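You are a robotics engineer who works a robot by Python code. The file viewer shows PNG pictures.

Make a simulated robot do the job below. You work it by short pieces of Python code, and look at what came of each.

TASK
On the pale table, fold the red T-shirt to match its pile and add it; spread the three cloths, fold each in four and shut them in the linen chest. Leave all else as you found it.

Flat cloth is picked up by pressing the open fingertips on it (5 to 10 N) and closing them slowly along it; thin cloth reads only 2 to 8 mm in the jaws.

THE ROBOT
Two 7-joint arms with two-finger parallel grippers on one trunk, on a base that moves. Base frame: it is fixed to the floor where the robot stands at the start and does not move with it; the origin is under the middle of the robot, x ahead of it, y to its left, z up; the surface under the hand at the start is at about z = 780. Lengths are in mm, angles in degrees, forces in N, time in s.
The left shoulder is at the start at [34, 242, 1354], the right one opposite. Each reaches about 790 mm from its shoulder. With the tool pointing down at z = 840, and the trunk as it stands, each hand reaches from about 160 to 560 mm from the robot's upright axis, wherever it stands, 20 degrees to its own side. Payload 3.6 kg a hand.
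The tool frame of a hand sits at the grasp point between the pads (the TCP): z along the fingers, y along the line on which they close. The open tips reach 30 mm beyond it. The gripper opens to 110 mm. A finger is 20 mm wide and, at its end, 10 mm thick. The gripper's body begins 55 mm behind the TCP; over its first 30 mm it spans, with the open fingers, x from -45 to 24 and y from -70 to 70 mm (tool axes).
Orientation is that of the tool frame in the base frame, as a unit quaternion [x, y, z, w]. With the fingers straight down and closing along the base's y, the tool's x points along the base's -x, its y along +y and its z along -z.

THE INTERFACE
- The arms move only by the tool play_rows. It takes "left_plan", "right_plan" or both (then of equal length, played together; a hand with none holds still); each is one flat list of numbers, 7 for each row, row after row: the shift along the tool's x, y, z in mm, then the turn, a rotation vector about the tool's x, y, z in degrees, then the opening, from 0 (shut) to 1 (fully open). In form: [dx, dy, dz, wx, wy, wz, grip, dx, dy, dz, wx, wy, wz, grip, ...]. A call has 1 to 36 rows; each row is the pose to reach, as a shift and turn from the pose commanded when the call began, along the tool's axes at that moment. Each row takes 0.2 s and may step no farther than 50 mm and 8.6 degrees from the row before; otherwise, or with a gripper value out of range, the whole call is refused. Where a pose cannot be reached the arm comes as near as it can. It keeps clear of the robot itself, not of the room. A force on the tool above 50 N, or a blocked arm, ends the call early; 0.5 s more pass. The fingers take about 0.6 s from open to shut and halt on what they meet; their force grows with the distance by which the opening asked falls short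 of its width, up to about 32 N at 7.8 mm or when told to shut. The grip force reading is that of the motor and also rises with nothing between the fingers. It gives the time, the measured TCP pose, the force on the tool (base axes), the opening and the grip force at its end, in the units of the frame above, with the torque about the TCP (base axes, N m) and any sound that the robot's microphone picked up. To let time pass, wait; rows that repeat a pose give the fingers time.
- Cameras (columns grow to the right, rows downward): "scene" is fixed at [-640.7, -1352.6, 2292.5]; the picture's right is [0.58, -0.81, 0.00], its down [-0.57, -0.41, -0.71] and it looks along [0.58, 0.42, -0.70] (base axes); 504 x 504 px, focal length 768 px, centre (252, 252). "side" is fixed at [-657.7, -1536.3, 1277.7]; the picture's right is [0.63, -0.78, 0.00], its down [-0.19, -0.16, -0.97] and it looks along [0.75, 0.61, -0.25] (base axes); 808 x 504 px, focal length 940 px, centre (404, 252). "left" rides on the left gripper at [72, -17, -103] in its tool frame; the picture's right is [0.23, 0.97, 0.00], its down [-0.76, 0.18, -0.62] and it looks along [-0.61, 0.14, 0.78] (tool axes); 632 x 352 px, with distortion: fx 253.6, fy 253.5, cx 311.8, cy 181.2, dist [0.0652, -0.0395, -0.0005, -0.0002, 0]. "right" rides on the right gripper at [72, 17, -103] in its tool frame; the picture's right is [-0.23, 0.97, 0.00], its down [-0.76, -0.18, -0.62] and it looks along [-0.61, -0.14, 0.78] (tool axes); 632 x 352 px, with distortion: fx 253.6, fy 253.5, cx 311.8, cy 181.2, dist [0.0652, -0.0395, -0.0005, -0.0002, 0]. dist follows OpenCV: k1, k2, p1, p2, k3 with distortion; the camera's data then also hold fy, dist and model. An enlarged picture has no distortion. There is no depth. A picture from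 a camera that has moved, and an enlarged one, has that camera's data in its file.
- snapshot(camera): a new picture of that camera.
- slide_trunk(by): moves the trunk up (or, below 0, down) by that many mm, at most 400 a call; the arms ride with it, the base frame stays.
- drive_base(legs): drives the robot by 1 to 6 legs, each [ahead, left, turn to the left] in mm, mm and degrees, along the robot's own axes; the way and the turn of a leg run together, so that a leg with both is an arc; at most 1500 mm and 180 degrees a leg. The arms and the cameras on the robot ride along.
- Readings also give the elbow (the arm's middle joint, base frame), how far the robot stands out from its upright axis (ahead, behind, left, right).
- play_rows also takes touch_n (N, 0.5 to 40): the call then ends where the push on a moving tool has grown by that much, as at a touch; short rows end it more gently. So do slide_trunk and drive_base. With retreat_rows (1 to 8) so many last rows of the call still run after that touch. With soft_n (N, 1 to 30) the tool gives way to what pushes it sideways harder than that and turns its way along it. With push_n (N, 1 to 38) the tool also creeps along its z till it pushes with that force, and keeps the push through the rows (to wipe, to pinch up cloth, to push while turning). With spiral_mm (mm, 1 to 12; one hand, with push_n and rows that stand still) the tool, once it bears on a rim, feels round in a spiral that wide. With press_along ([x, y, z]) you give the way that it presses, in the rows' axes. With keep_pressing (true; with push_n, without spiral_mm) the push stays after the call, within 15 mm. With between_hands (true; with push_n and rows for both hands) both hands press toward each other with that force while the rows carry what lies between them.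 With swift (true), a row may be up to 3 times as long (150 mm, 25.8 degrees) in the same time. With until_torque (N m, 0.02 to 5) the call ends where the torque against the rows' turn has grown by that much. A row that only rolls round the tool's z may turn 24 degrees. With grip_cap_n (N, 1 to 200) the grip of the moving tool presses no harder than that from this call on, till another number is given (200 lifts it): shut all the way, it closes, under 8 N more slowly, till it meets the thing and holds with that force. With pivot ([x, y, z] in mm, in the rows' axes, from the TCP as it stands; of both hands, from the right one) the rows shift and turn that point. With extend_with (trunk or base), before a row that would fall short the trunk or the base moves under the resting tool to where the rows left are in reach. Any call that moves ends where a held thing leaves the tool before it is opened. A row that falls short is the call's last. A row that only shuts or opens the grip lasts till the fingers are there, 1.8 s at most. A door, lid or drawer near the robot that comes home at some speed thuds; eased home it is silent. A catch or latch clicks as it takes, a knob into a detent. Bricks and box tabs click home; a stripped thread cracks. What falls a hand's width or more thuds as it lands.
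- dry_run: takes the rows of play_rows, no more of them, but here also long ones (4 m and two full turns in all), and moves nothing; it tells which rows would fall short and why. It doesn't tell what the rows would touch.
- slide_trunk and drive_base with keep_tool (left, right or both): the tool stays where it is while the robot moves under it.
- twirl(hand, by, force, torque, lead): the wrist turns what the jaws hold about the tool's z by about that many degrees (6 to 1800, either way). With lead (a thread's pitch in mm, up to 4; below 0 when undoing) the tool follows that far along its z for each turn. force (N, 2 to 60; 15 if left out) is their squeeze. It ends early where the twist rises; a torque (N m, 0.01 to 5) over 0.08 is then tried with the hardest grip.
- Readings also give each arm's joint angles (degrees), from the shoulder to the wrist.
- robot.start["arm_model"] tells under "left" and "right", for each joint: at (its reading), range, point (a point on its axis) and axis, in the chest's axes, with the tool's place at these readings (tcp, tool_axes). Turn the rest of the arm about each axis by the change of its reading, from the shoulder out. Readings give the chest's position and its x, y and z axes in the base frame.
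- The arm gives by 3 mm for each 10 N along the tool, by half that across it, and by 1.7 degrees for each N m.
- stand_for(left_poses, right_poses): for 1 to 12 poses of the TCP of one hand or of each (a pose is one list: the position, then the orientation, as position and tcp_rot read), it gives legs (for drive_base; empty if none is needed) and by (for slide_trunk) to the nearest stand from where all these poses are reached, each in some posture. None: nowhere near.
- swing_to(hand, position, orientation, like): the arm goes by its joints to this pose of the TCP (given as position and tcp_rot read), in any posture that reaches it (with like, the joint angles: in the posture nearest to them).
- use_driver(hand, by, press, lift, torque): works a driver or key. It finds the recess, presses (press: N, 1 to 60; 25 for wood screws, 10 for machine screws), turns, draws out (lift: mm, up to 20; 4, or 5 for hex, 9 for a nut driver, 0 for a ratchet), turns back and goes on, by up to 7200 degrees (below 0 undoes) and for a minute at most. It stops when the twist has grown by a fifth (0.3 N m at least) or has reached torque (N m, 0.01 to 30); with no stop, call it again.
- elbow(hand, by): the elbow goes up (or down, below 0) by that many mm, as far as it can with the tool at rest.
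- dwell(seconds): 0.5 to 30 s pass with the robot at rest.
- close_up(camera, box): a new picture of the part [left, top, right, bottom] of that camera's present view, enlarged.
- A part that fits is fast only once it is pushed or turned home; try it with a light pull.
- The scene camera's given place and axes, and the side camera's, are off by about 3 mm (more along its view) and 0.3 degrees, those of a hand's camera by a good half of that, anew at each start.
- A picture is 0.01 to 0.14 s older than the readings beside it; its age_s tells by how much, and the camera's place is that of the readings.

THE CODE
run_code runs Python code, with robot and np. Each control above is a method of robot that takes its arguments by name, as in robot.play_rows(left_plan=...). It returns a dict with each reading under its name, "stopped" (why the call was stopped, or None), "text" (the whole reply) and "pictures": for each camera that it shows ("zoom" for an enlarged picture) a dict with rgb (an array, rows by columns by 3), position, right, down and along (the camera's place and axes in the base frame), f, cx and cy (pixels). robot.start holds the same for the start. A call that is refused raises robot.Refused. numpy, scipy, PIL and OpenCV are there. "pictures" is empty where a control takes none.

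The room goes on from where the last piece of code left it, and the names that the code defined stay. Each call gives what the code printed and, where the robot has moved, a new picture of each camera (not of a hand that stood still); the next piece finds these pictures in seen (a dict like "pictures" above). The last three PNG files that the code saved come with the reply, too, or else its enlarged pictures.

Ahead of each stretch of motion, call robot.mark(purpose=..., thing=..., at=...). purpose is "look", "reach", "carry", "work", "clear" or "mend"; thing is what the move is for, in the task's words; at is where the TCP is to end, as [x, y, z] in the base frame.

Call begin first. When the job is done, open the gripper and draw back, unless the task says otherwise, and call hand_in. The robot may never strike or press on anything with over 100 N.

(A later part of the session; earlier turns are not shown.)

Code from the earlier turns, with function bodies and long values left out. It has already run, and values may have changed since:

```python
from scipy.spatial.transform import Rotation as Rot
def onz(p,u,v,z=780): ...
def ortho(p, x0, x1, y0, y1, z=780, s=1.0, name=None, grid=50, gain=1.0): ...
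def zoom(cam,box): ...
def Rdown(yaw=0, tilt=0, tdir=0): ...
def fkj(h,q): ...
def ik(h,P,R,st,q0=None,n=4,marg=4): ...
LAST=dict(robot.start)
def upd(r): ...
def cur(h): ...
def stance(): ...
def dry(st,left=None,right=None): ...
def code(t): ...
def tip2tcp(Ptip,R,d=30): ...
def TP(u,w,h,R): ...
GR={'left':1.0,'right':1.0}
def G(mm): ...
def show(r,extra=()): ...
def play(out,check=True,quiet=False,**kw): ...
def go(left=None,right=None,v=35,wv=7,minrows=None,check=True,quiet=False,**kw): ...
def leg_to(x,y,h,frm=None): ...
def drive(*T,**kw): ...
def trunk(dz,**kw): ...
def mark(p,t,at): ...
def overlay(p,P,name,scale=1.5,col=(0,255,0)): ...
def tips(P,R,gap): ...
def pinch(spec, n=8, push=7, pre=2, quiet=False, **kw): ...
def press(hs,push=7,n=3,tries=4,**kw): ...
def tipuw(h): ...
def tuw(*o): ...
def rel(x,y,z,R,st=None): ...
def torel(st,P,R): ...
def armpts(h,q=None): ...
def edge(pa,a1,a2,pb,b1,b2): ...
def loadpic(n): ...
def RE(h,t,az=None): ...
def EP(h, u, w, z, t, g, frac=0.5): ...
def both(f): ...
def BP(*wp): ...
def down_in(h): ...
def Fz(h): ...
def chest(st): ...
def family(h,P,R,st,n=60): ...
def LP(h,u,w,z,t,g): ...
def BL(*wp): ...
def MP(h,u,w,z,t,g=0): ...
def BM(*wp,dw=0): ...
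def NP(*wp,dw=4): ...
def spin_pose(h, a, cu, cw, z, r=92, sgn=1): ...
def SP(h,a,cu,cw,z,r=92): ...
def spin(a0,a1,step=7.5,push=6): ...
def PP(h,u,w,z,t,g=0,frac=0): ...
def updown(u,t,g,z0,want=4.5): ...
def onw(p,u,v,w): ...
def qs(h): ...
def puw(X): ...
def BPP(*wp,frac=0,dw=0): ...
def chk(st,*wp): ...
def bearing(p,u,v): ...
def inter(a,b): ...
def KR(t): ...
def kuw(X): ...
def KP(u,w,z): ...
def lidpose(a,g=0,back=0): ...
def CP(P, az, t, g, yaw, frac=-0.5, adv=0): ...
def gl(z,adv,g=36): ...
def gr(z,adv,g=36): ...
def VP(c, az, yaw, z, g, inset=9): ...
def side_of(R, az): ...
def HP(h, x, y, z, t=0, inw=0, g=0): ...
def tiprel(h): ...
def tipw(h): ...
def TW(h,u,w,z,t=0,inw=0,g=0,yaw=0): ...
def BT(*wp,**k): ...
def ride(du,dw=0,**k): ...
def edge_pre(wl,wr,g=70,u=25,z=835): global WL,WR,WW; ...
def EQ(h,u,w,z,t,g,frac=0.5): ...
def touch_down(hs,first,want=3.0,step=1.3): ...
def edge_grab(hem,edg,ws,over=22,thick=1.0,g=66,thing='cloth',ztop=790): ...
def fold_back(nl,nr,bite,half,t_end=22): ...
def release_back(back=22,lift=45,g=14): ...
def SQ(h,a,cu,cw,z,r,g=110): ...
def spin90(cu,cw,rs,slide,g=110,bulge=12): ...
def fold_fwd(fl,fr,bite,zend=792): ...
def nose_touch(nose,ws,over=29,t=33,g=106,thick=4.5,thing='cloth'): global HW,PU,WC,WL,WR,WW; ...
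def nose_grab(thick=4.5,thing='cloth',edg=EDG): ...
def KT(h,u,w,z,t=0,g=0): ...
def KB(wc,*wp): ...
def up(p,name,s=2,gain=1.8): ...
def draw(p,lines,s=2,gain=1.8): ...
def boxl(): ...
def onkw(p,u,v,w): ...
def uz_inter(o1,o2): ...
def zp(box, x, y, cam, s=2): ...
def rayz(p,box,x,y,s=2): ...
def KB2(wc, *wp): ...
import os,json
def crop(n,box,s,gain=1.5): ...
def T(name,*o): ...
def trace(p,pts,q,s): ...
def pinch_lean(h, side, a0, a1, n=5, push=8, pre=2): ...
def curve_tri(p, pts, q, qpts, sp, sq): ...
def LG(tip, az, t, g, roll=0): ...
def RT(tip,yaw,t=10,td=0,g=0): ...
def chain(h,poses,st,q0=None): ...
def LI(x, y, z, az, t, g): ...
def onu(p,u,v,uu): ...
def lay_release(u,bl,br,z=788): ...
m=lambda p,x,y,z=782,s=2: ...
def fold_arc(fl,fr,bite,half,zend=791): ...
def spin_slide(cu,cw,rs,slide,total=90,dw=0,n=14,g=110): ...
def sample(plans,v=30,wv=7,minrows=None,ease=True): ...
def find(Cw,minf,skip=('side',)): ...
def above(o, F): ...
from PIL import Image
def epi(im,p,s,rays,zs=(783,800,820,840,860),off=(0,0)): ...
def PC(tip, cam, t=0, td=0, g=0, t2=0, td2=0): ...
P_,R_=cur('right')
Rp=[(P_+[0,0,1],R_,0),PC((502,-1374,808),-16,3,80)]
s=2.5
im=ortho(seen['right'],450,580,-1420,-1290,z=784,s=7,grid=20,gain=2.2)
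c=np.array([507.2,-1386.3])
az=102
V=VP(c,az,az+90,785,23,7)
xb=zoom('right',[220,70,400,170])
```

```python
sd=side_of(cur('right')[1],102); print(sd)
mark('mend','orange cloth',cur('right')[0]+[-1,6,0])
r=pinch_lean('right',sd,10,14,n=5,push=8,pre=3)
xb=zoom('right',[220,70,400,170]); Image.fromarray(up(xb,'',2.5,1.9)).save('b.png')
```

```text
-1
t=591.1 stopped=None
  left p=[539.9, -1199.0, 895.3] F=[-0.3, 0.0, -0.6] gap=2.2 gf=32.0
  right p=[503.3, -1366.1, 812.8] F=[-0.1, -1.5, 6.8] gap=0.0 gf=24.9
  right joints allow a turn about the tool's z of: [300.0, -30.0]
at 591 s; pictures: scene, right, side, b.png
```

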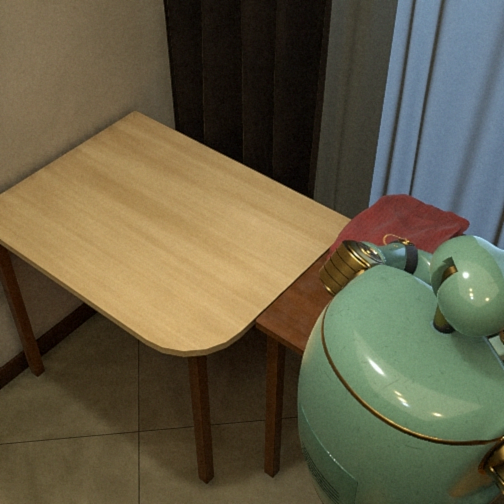

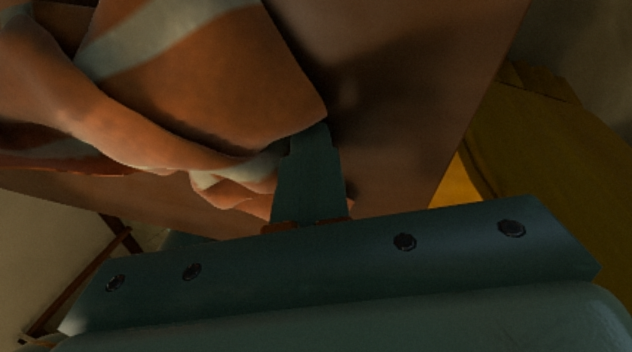

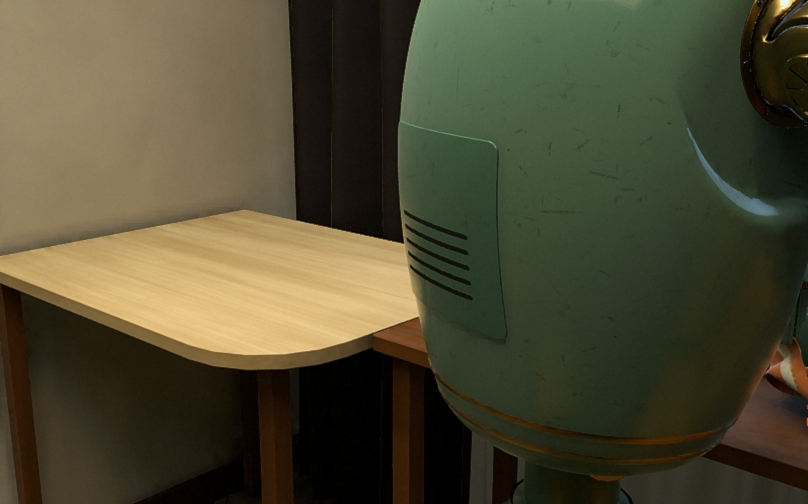

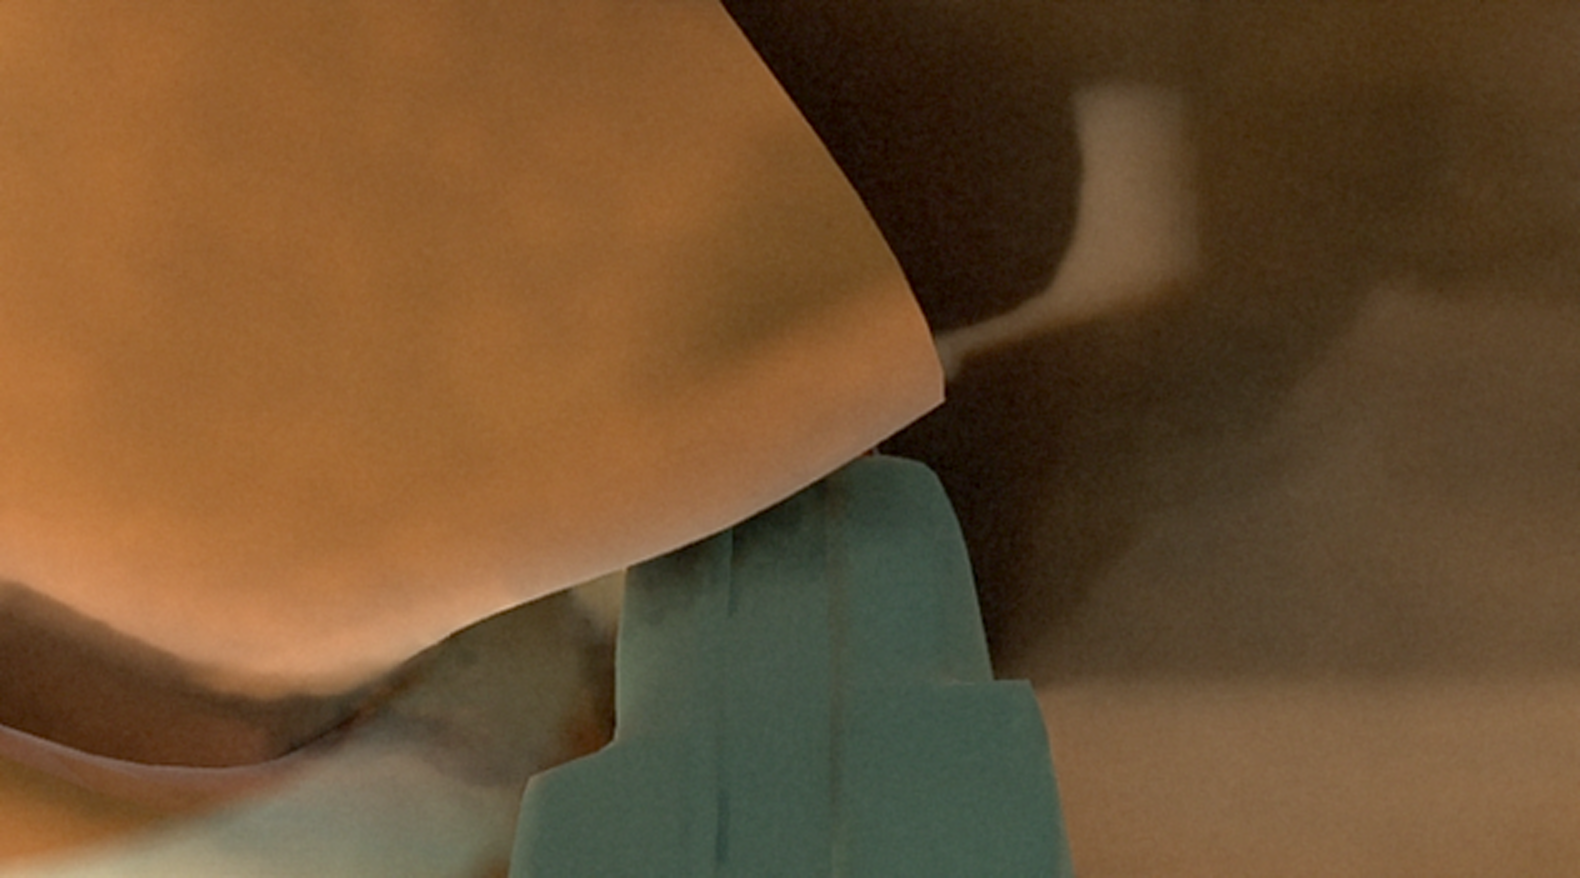

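```python
p=seen['right']; print([onz(p,*uv,781).round(0) for uv in [(530,2),(480,102),(430,205)]])
P_,R_=cur('right'); rows=[]
for k in range(1,7):
    d=R_.inv().apply([1*k/6,-38*k/6,0]); rows+=[*d,0,0,0,0]
mark('mend','orange cloth',P_+[1,-38,0])
r=upd(robot.play_rows(right_plan=[float(a) for a in rows],push_n=4,press_along=[float(a) for a in R_.inv().apply([0,0,-1])])); show(r)
xb=zoom('right',[220,70,400,170]); Image.fromarray(up(xb,'',2.5,1.9)).save('b.png')
```

```text
[array([  568., -1441.,   781.]), array([  529., -1439.,   781.]), array([  460., -1437.,   781.])]
t=592.8 stopped=None
  left p=[540.1, -1198.9, 895.1] F=[-0.2, 0.2, -0.8] gap=2.2 gf=32.0
  right p=[503.6, -1403.6, 813.3] F=[0.2, 0.8, 3.9] gap=0.0 gf=25.0
  right joints allow a turn about the tool's z of: [320.0, -30.0]
at 593 s; pictures: scene, right, side, b.png
```

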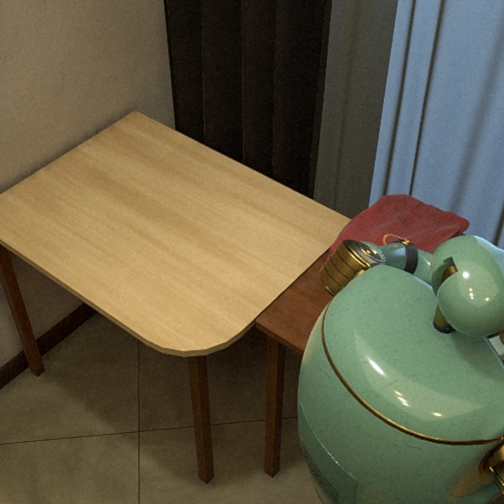

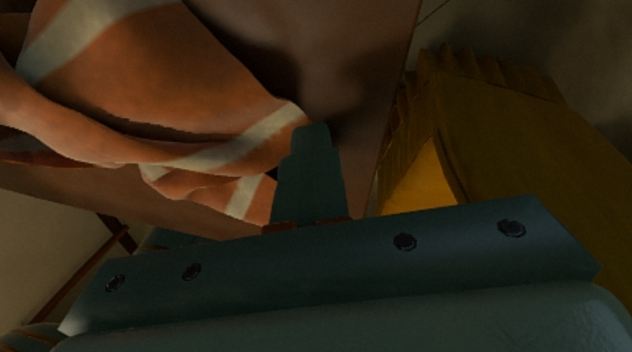

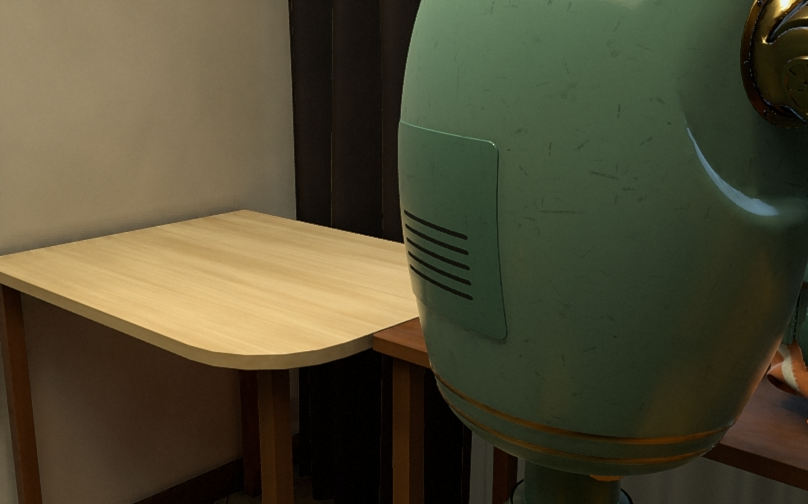

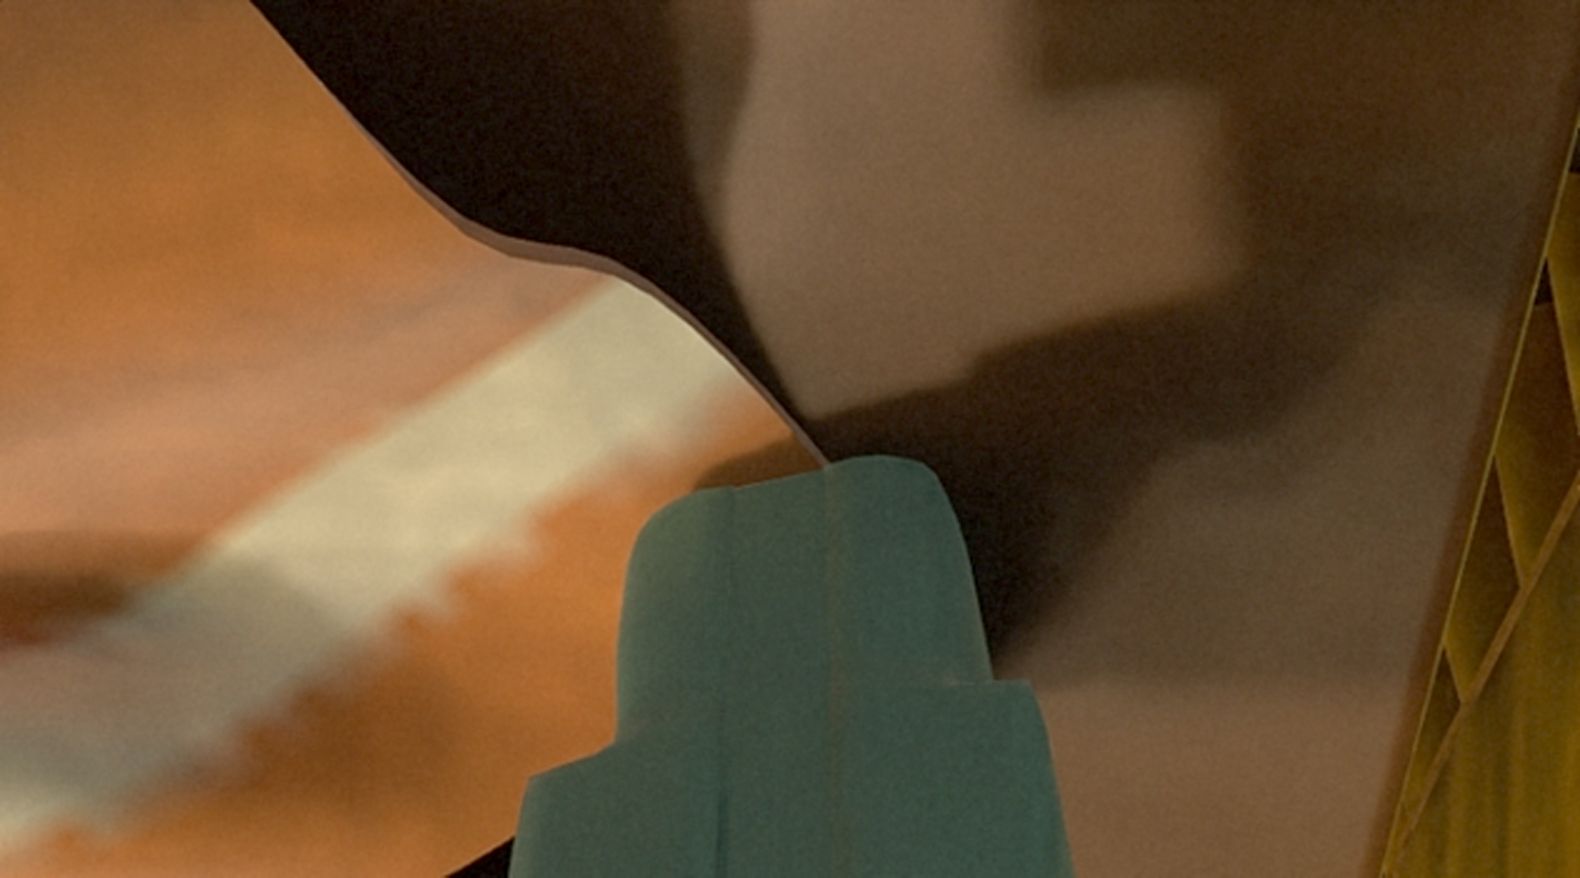

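```python
P_,R_=cur('right'); print(R_.apply([0,0,1]),R_.apply([0,1,0]))
rows=[]; piv=np.array([0,2.,30.])
for g,a in [(12,-1),(20,-2),(25,-5),(25,-10),(25,-13.6),(25,-13.6),(25,-13.6)]:
    Rr=Rot.from_euler('x',a,degrees=True); t=piv-Rr.apply([0,g/2,30]); rows+=[*t,a,0,0,g/110]
mark('mend','orange cloth',P_+[-2,16,0])
r=upd(robot.play_rows(right_plan=[float(a) for a in rows],push_n=6)); GR['right']=25/110; show(r)
print(cur('right')[1].apply([0,0,1]),r['right_moment'],r.get('right_mean force'))
xb=zoom('right',[220,70,400,170]); Image.fromarray(up(xb,'',2.5,1.9)).save('b.png')
```

```text
[-0.1  0.2 -1. ] [ 0.2 -0.9 -0.2]
t=594.4 stopped=None
  left p=[540.1, -1199.2, 895.2] F=[-0.3, 0.0, -0.5] gap=2.2 gf=32.4
  right p=[499.7, -1386.5, 813.1] F=[0.3, -0.6, 1.1] gap=25.2 gf=0.0
  right joints allow a turn about the tool's z of: [190.0, -40.0]
[ 0.  0. -1.] [0.07, 0.01, 0.0] [0.07, -0.49, 1.6]
at 594 s; pictures: scene, right, side, b.png
```

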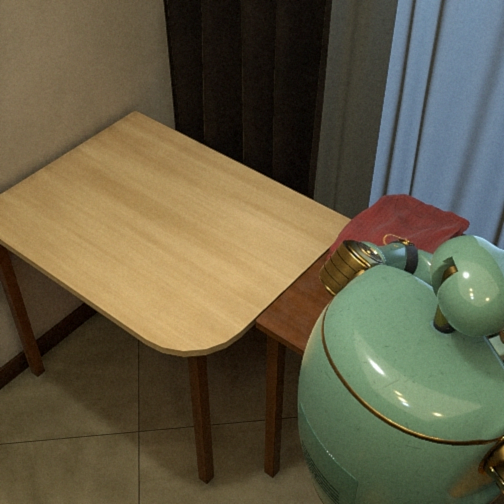

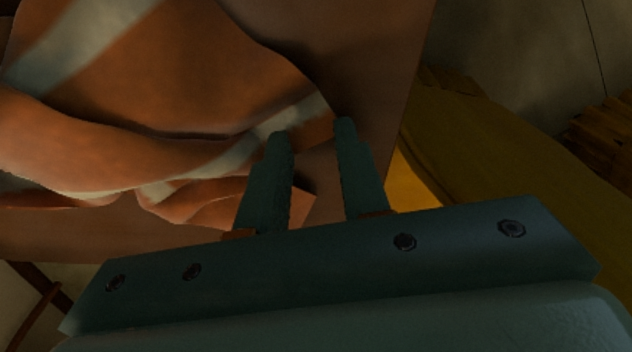

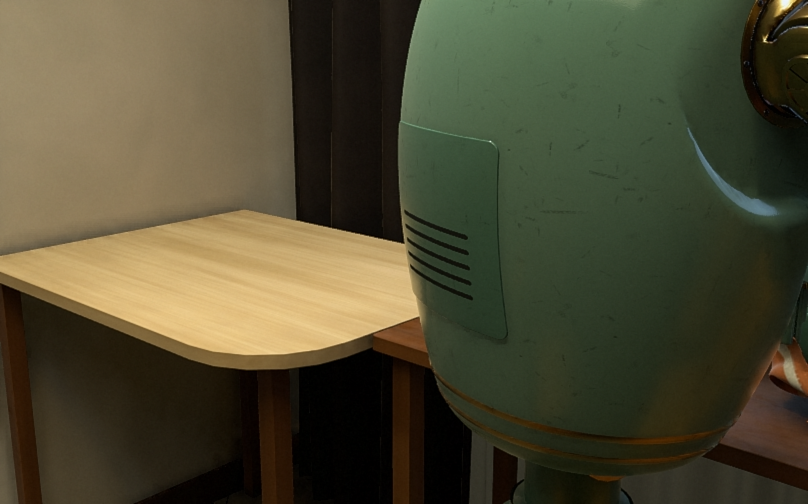

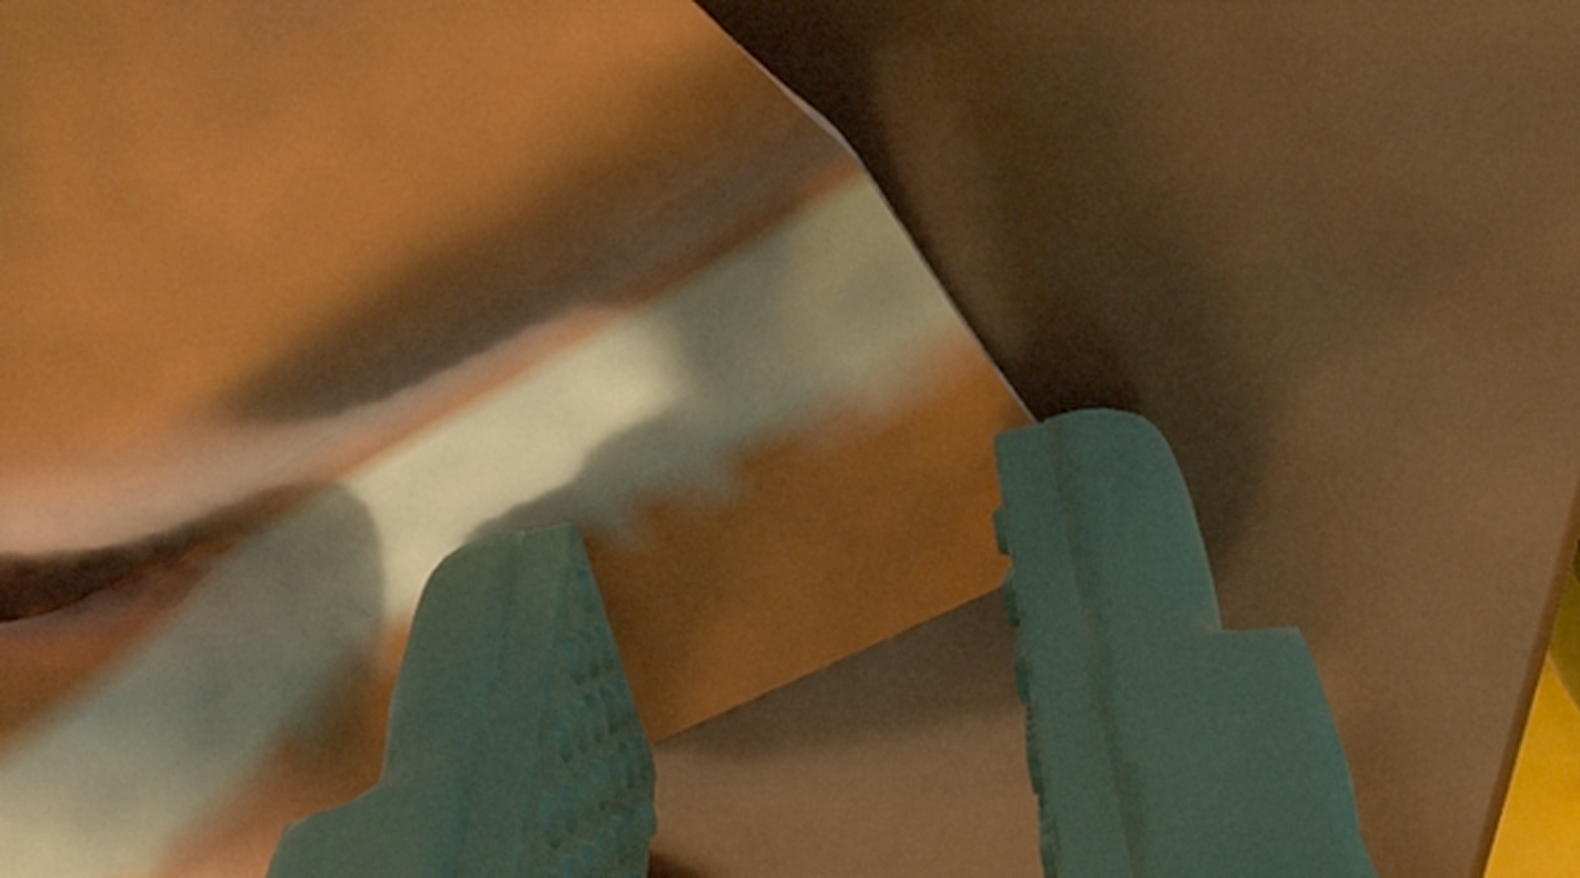

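```python
r=press(['right'],8,n=4)
print(r['right_moment'],r.get('right_mean force'),cur('right')[1].as_matrix().round(4).tolist())
```

```text
press [('right', 812.8, [-1.1, 0.3, 8.5])] 595.4
[0.02, -0.01, 0.0] [-1.06, -0.16, 6.62] [[0.9775, 0.2109, 0.0031], [0.2109, -0.9775, 0.0084], [0.0048, -0.0075, -1.0]]
at 595 s; pictures: scene, side
```

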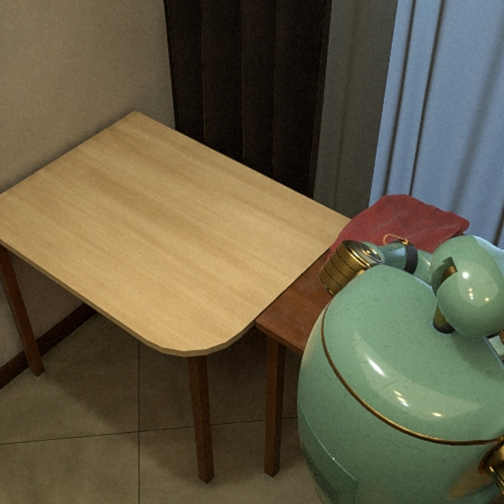

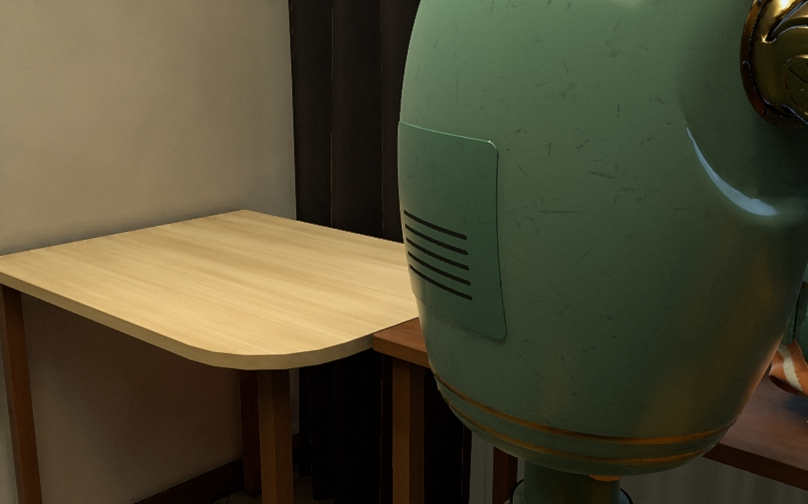

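```python
mark('mend','orange cloth',cur('right')[0])
r=pinch({'right':0},n=6,push=8,pre=0)
xb=zoom('right',[220,70,400,170]); Image.fromarray(up(xb,'',2.5,1.9)).save('b.png')
```

```text
t=598.2 stopped=None
  left p=[539.9, -1198.9, 895.2] F=[-0.5, -0.1, -0.6] gap=2.2 gf=32.2
  right p=[499.9, -1386.6, 812.7] F=[0.5, -0.1, 8.3] gap=0.0 gf=24.9
  right joints allow a turn about the tool's z of: [190.0, -40.0]
at 598 s; pictures: scene, right, side, b.png
```

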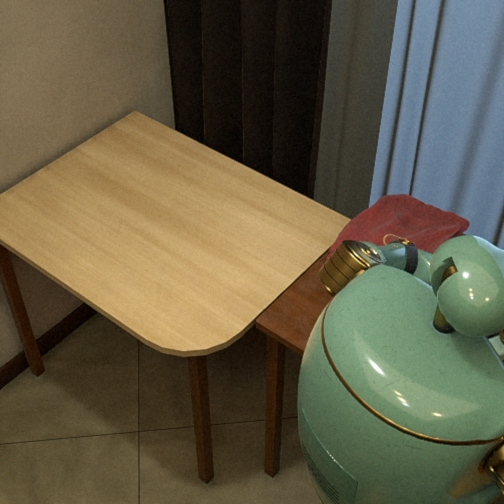

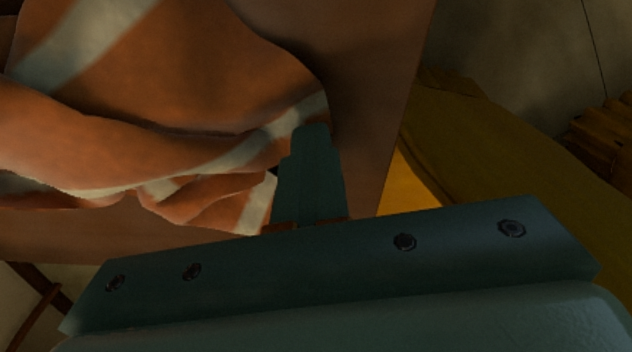

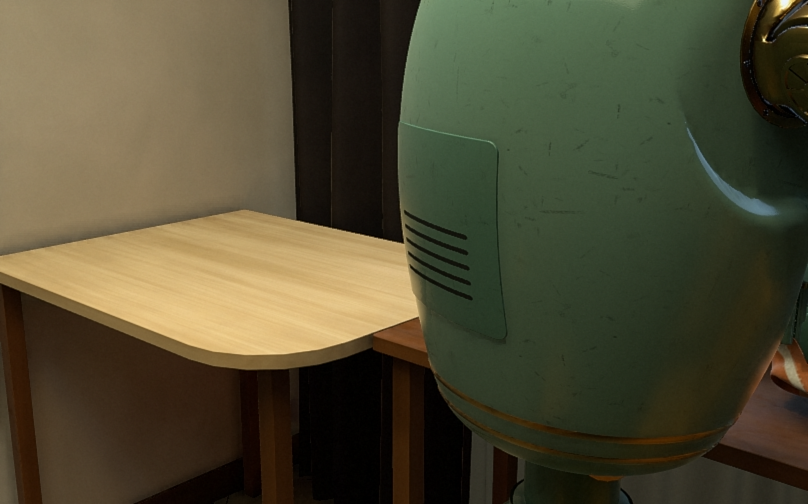

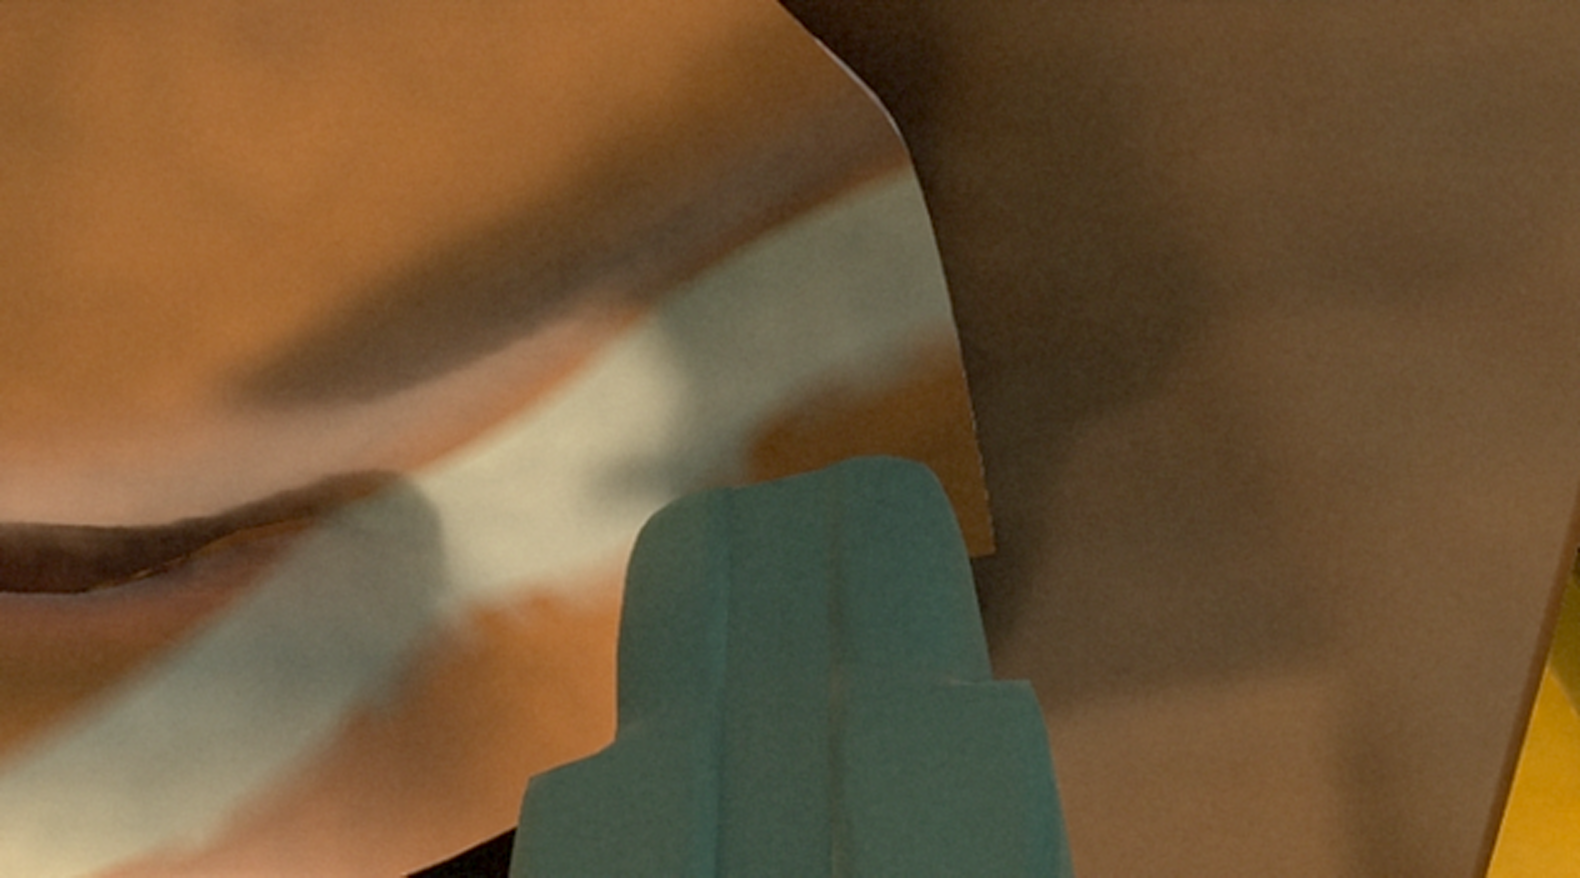

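```python
fs=sorted([f[:-5] for f in os.listdir('pics') if f.endswith('_right.json')],key=lambda f:int(f.split('_')[0]))[-12:]
for f in fs: print(f,loadpic(f)['position'].round(0))
A=loadpic(fs[-1]); B=loadpic([f for f in fs if abs(loadpic(f)['position'][1]+1517.7)<3][-1])
Image.fromarray(up(A,'',2.5,2.2)).save('a.png'); Image.fromarray(up(B,'',2.5,2.2)).save('b.png')
Cc=loadpic([f for f in fs if abs(loadpic(f)['position'][1]+1427)<3][-1]) if any(abs(loadpic(f)['position'][1]+1427)<3 for f in fs) else loadpic('1068_right')
Image.fromarray(up(Cc,'',2.5,2.2)).save('c.png')
print('P',onz(xb,995/2.5,552/2.5,782.5),onz(xb,915/2.5,175/2.5,783),onz(xb,410/2.5,875/2.5,790))
```

```text
1104_right [  538. -1518.   928.]
1109_right [  538. -1518.   928.]
1114_right [  538. -1518.   928.]
1120_right [  573. -1416.   916.]
1123_right [  572. -1421.   913.]
1127_right [  566. -1417.   937.]
1132_right [  578. -1370.   919.]
1135_right [  583. -1391.   910.]
1138_right [  583. -1428.   910.]
1141_right [  574. -1388.   917.]
1143_right [  574. -1389.   916.]
1146_right [  574. -1389.   916.]
P [  503.7 -1399.2   782.5] [  528.8 -1393.4   783. ] [  483.1 -1358.9   790. ]
at 598 s; pictures: a.png, b.png, c.png
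```

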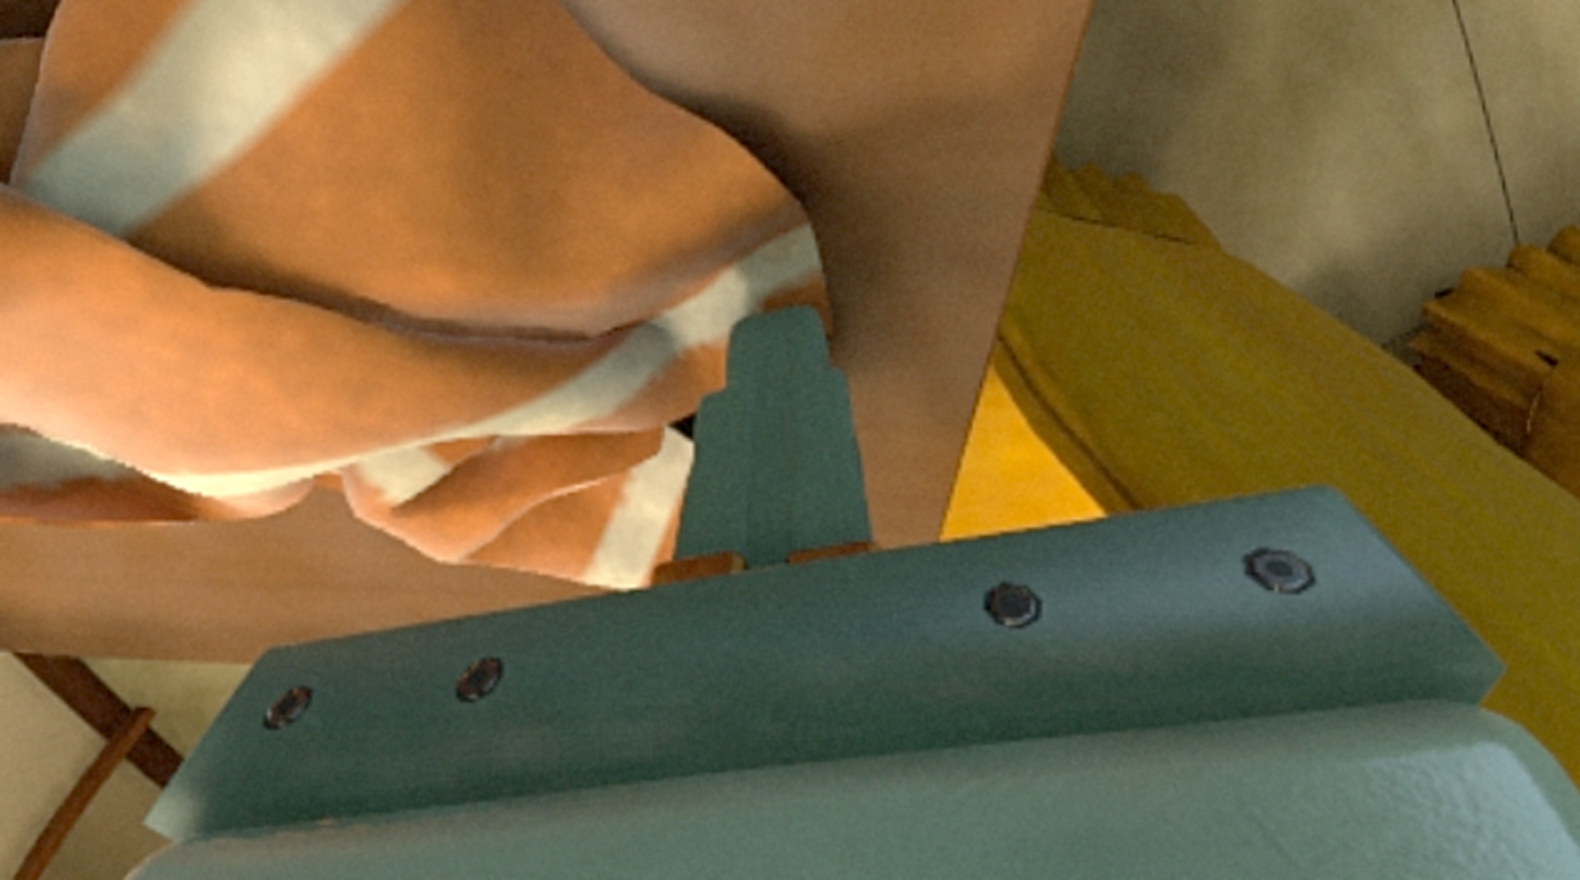

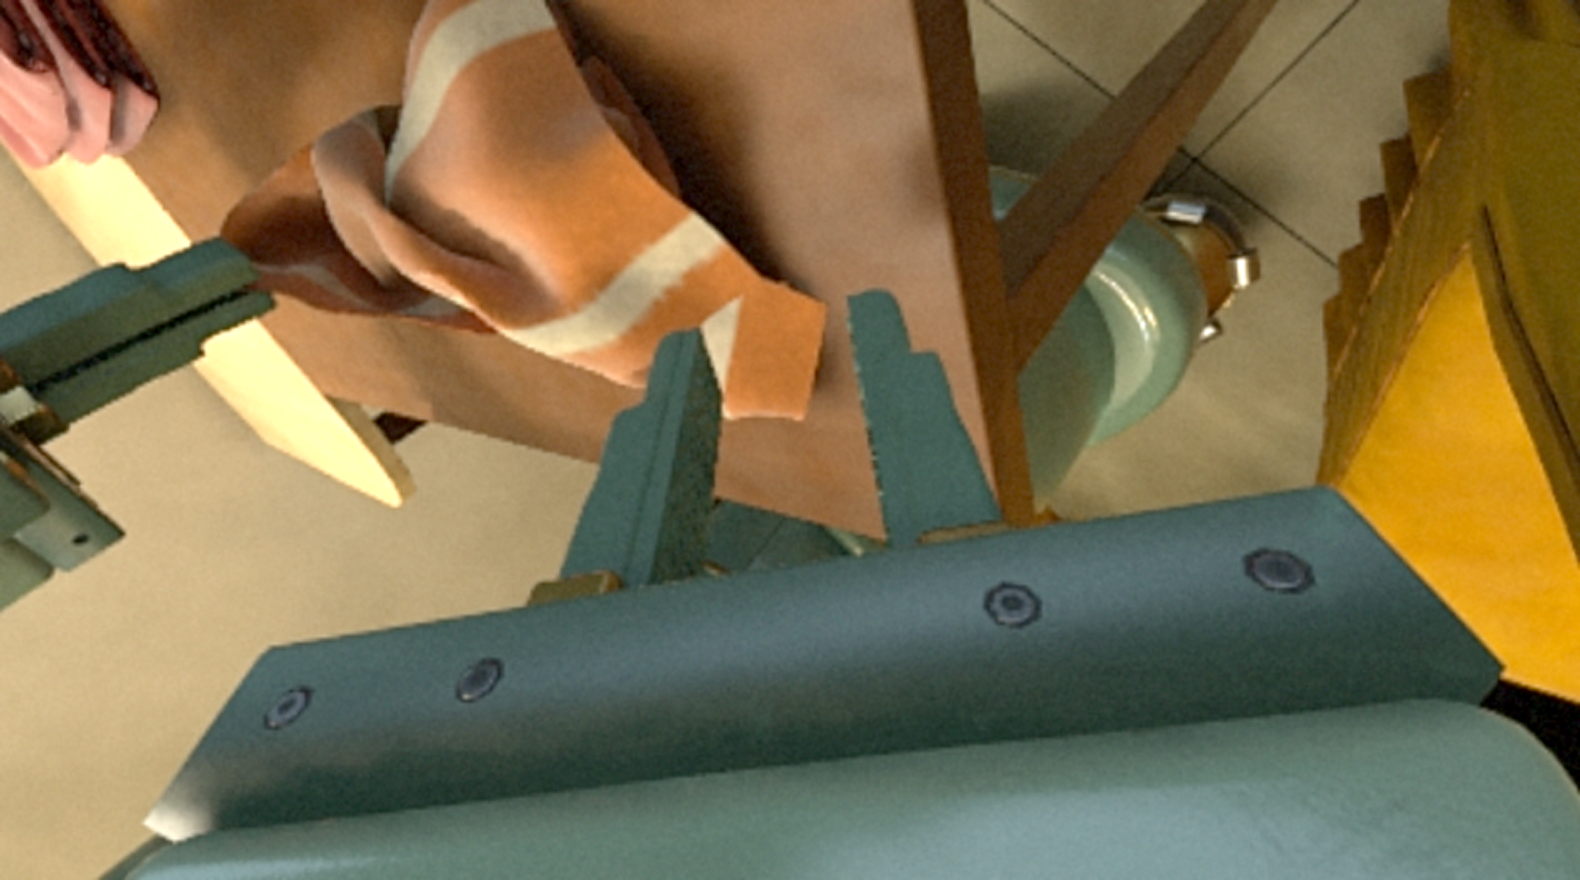

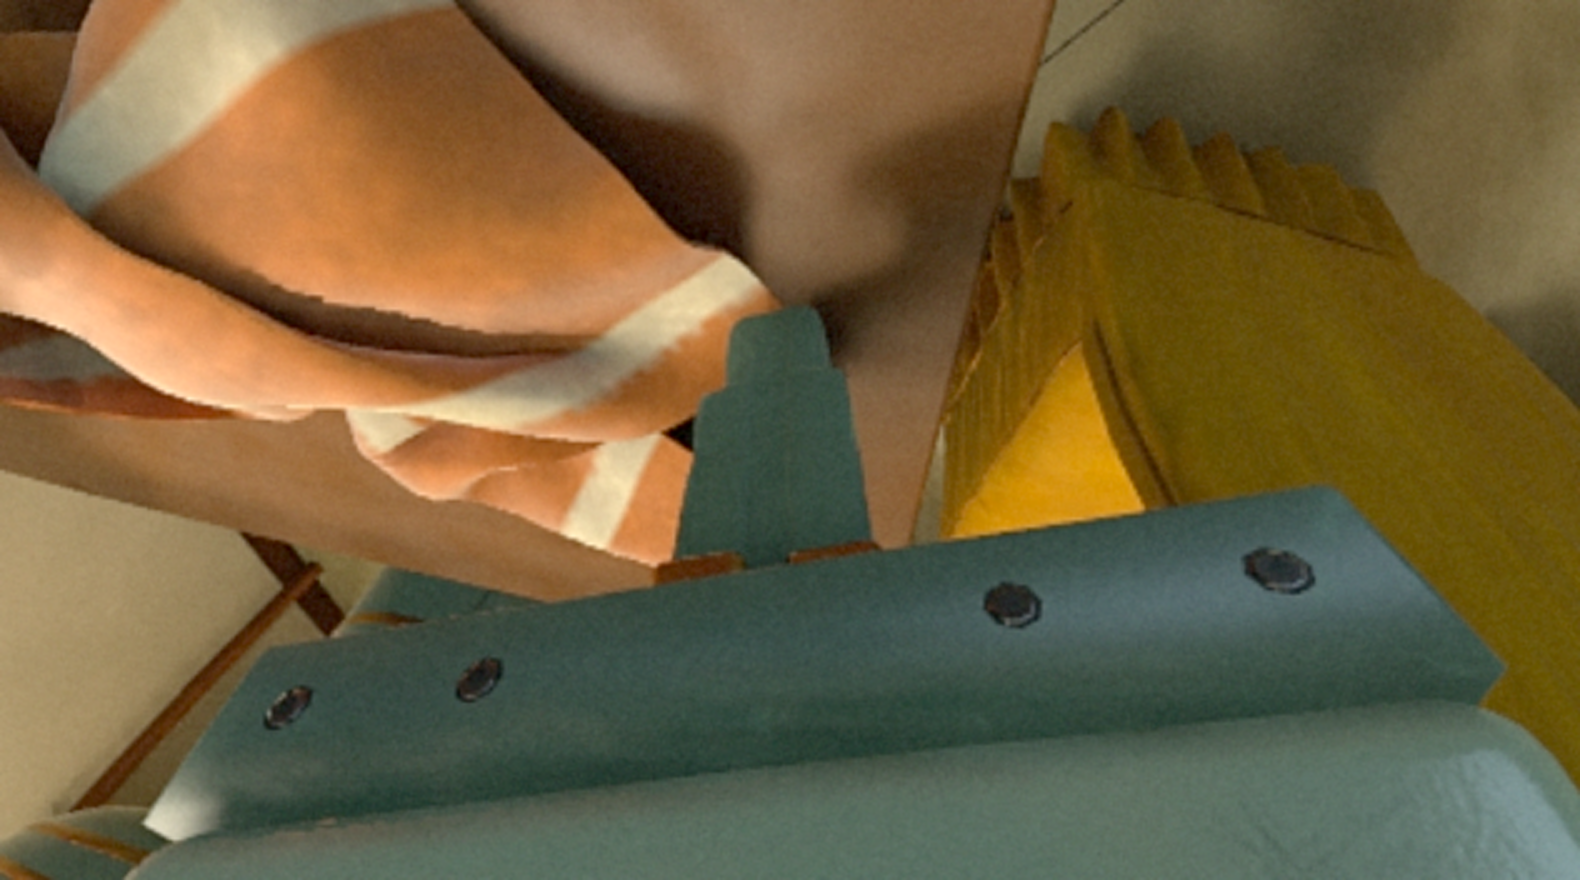

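```python
s=2.5; Cc=loadpic('1138_right'); B=loadpic('1114_right')
T('seat corner',(Cc,1082/s,343/s),(B,1472/s,245/s))
curve_tri(Cc,[(1097,320),(1130,420),(1172,500)],B,[(1478,200),(1520,330),(1580,490),(1700,760)],s,s)
D=loadpic('1095_right') if os.path.exists('pics/1095_right.json') else None
def DQ(x,y,z,t,g,frac=0.5,az=88):
    R=Rdown(az+90,t,az); a=np.array([np.cos(np.radians(az)),np.sin(np.radians(az))]); n=np.r_[a*np.cos(np.radians(t)),np.sin(np.radians(t))]
    return (np.array([x,y,z],float)-R.apply([0,0,30])-n*g*frac,R,G(g))
EY=-1438.5
st=stance(); q=np.array(LAST['right_joint angles'])
for ps in [DQ(508,-1368,790,38,56),DQ(508,EY+7,783,38,56),DQ(508,EY-6,755,44,42,-0.5),DQ(508,EY-5,784,45,0,-0.5)]:
    e,q,el=ik('right',ps[0],ps[1],st,q0=q,n=1); c_,A_=chest(st); x,Rm,Pj,Aa=fkj('right',q)
    print(e,q.round(0),'TCP',ps[0].round(0),[(A_@Pj[k]+c_).round(0).tolist() for k in (3,4,5,6)])
```

```text
seat corner [  309.5 -1550.7   435.2] [0.5 0.5]
(1097, 320) [  342. -1550.   457.] [0.3 0.3]
(1130, 420) [  332. -1560.   560.] [0.3 0.3]
(1172, 500) [  344. -1564.   641.] [0.1 0.1]
0.3 [  38.   16.  -35.   62.  100. -103. -153.] TCP [  507. -1409.   796.] [[220.0, -1495.0, 1005.0], [308.0, -1514.0, 969.0], [502.0, -1525.0, 946.0], [503.0, -1491.0, 903.0]]
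0.0 [  44.   16.  -32.   48.  103. -106. -163.] TCP [  507. -1472.   789.] [[238.0, -1509.0, 1025.0], [316.0, -1544.0, 981.0], [502.0, -1589.0, 939.0], [504.0, -1555.0, 896.0]]
0.0 [  43.   15.  -31.   45.  107. -107. -164.] TCP [  508. -1450.   791.] [[242.0, -1501.0, 1022.0], [319.0, -1535.0, 975.0], [503.0, -1582.0, 928.0], [504.0, -1544.0, 888.0]]
0.4 [  44.   16.  -30.   45.  110. -110. -163.] TCP [  507. -1465.   805.] [[241.0, -1509.0, 1027.0], [318.0, -1547.0, 983.0], [502.0, -1599.0, 940.0], [504.0, -1560.0, 901.0]]
at 598 s; pictures: none, as the robot has not moved
```

```python
P_,R_=cur('right'); PL,RL=cur('left')
mark('mend','orange cloth',P_+[2,-42,0])
r=go(right=[(P_+[0.5,-8,0.5],R_,0),(P_+[2,-42,0.6],R_,0)],left=[(PL+[-2,-7,0],RL,0),(PL+[-10,-36,0],RL,0)],v=11)
xb=zoom('right',[220,70,400,170]); Image.fromarray(up(xb,'',2.5,1.9)).save('b.png')
```

```text
t=599.7 stopped=None
  left p=[529.9, -1235.0, 894.7] F=[-0.4, -0.2, -0.6] gap=2.2 gf=31.9
  right p=[502.2, -1427.7, 812.8] F=[-0.4, 1.2, 5.7] gap=0.0 gf=25.4
  left joints allow a turn about the tool's z of: [190.0, -150.0] | right joints allow a turn about the tool's z of: [220.0, -30.0]
at 600 s; pictures: scene, right, left, side, b.png
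```

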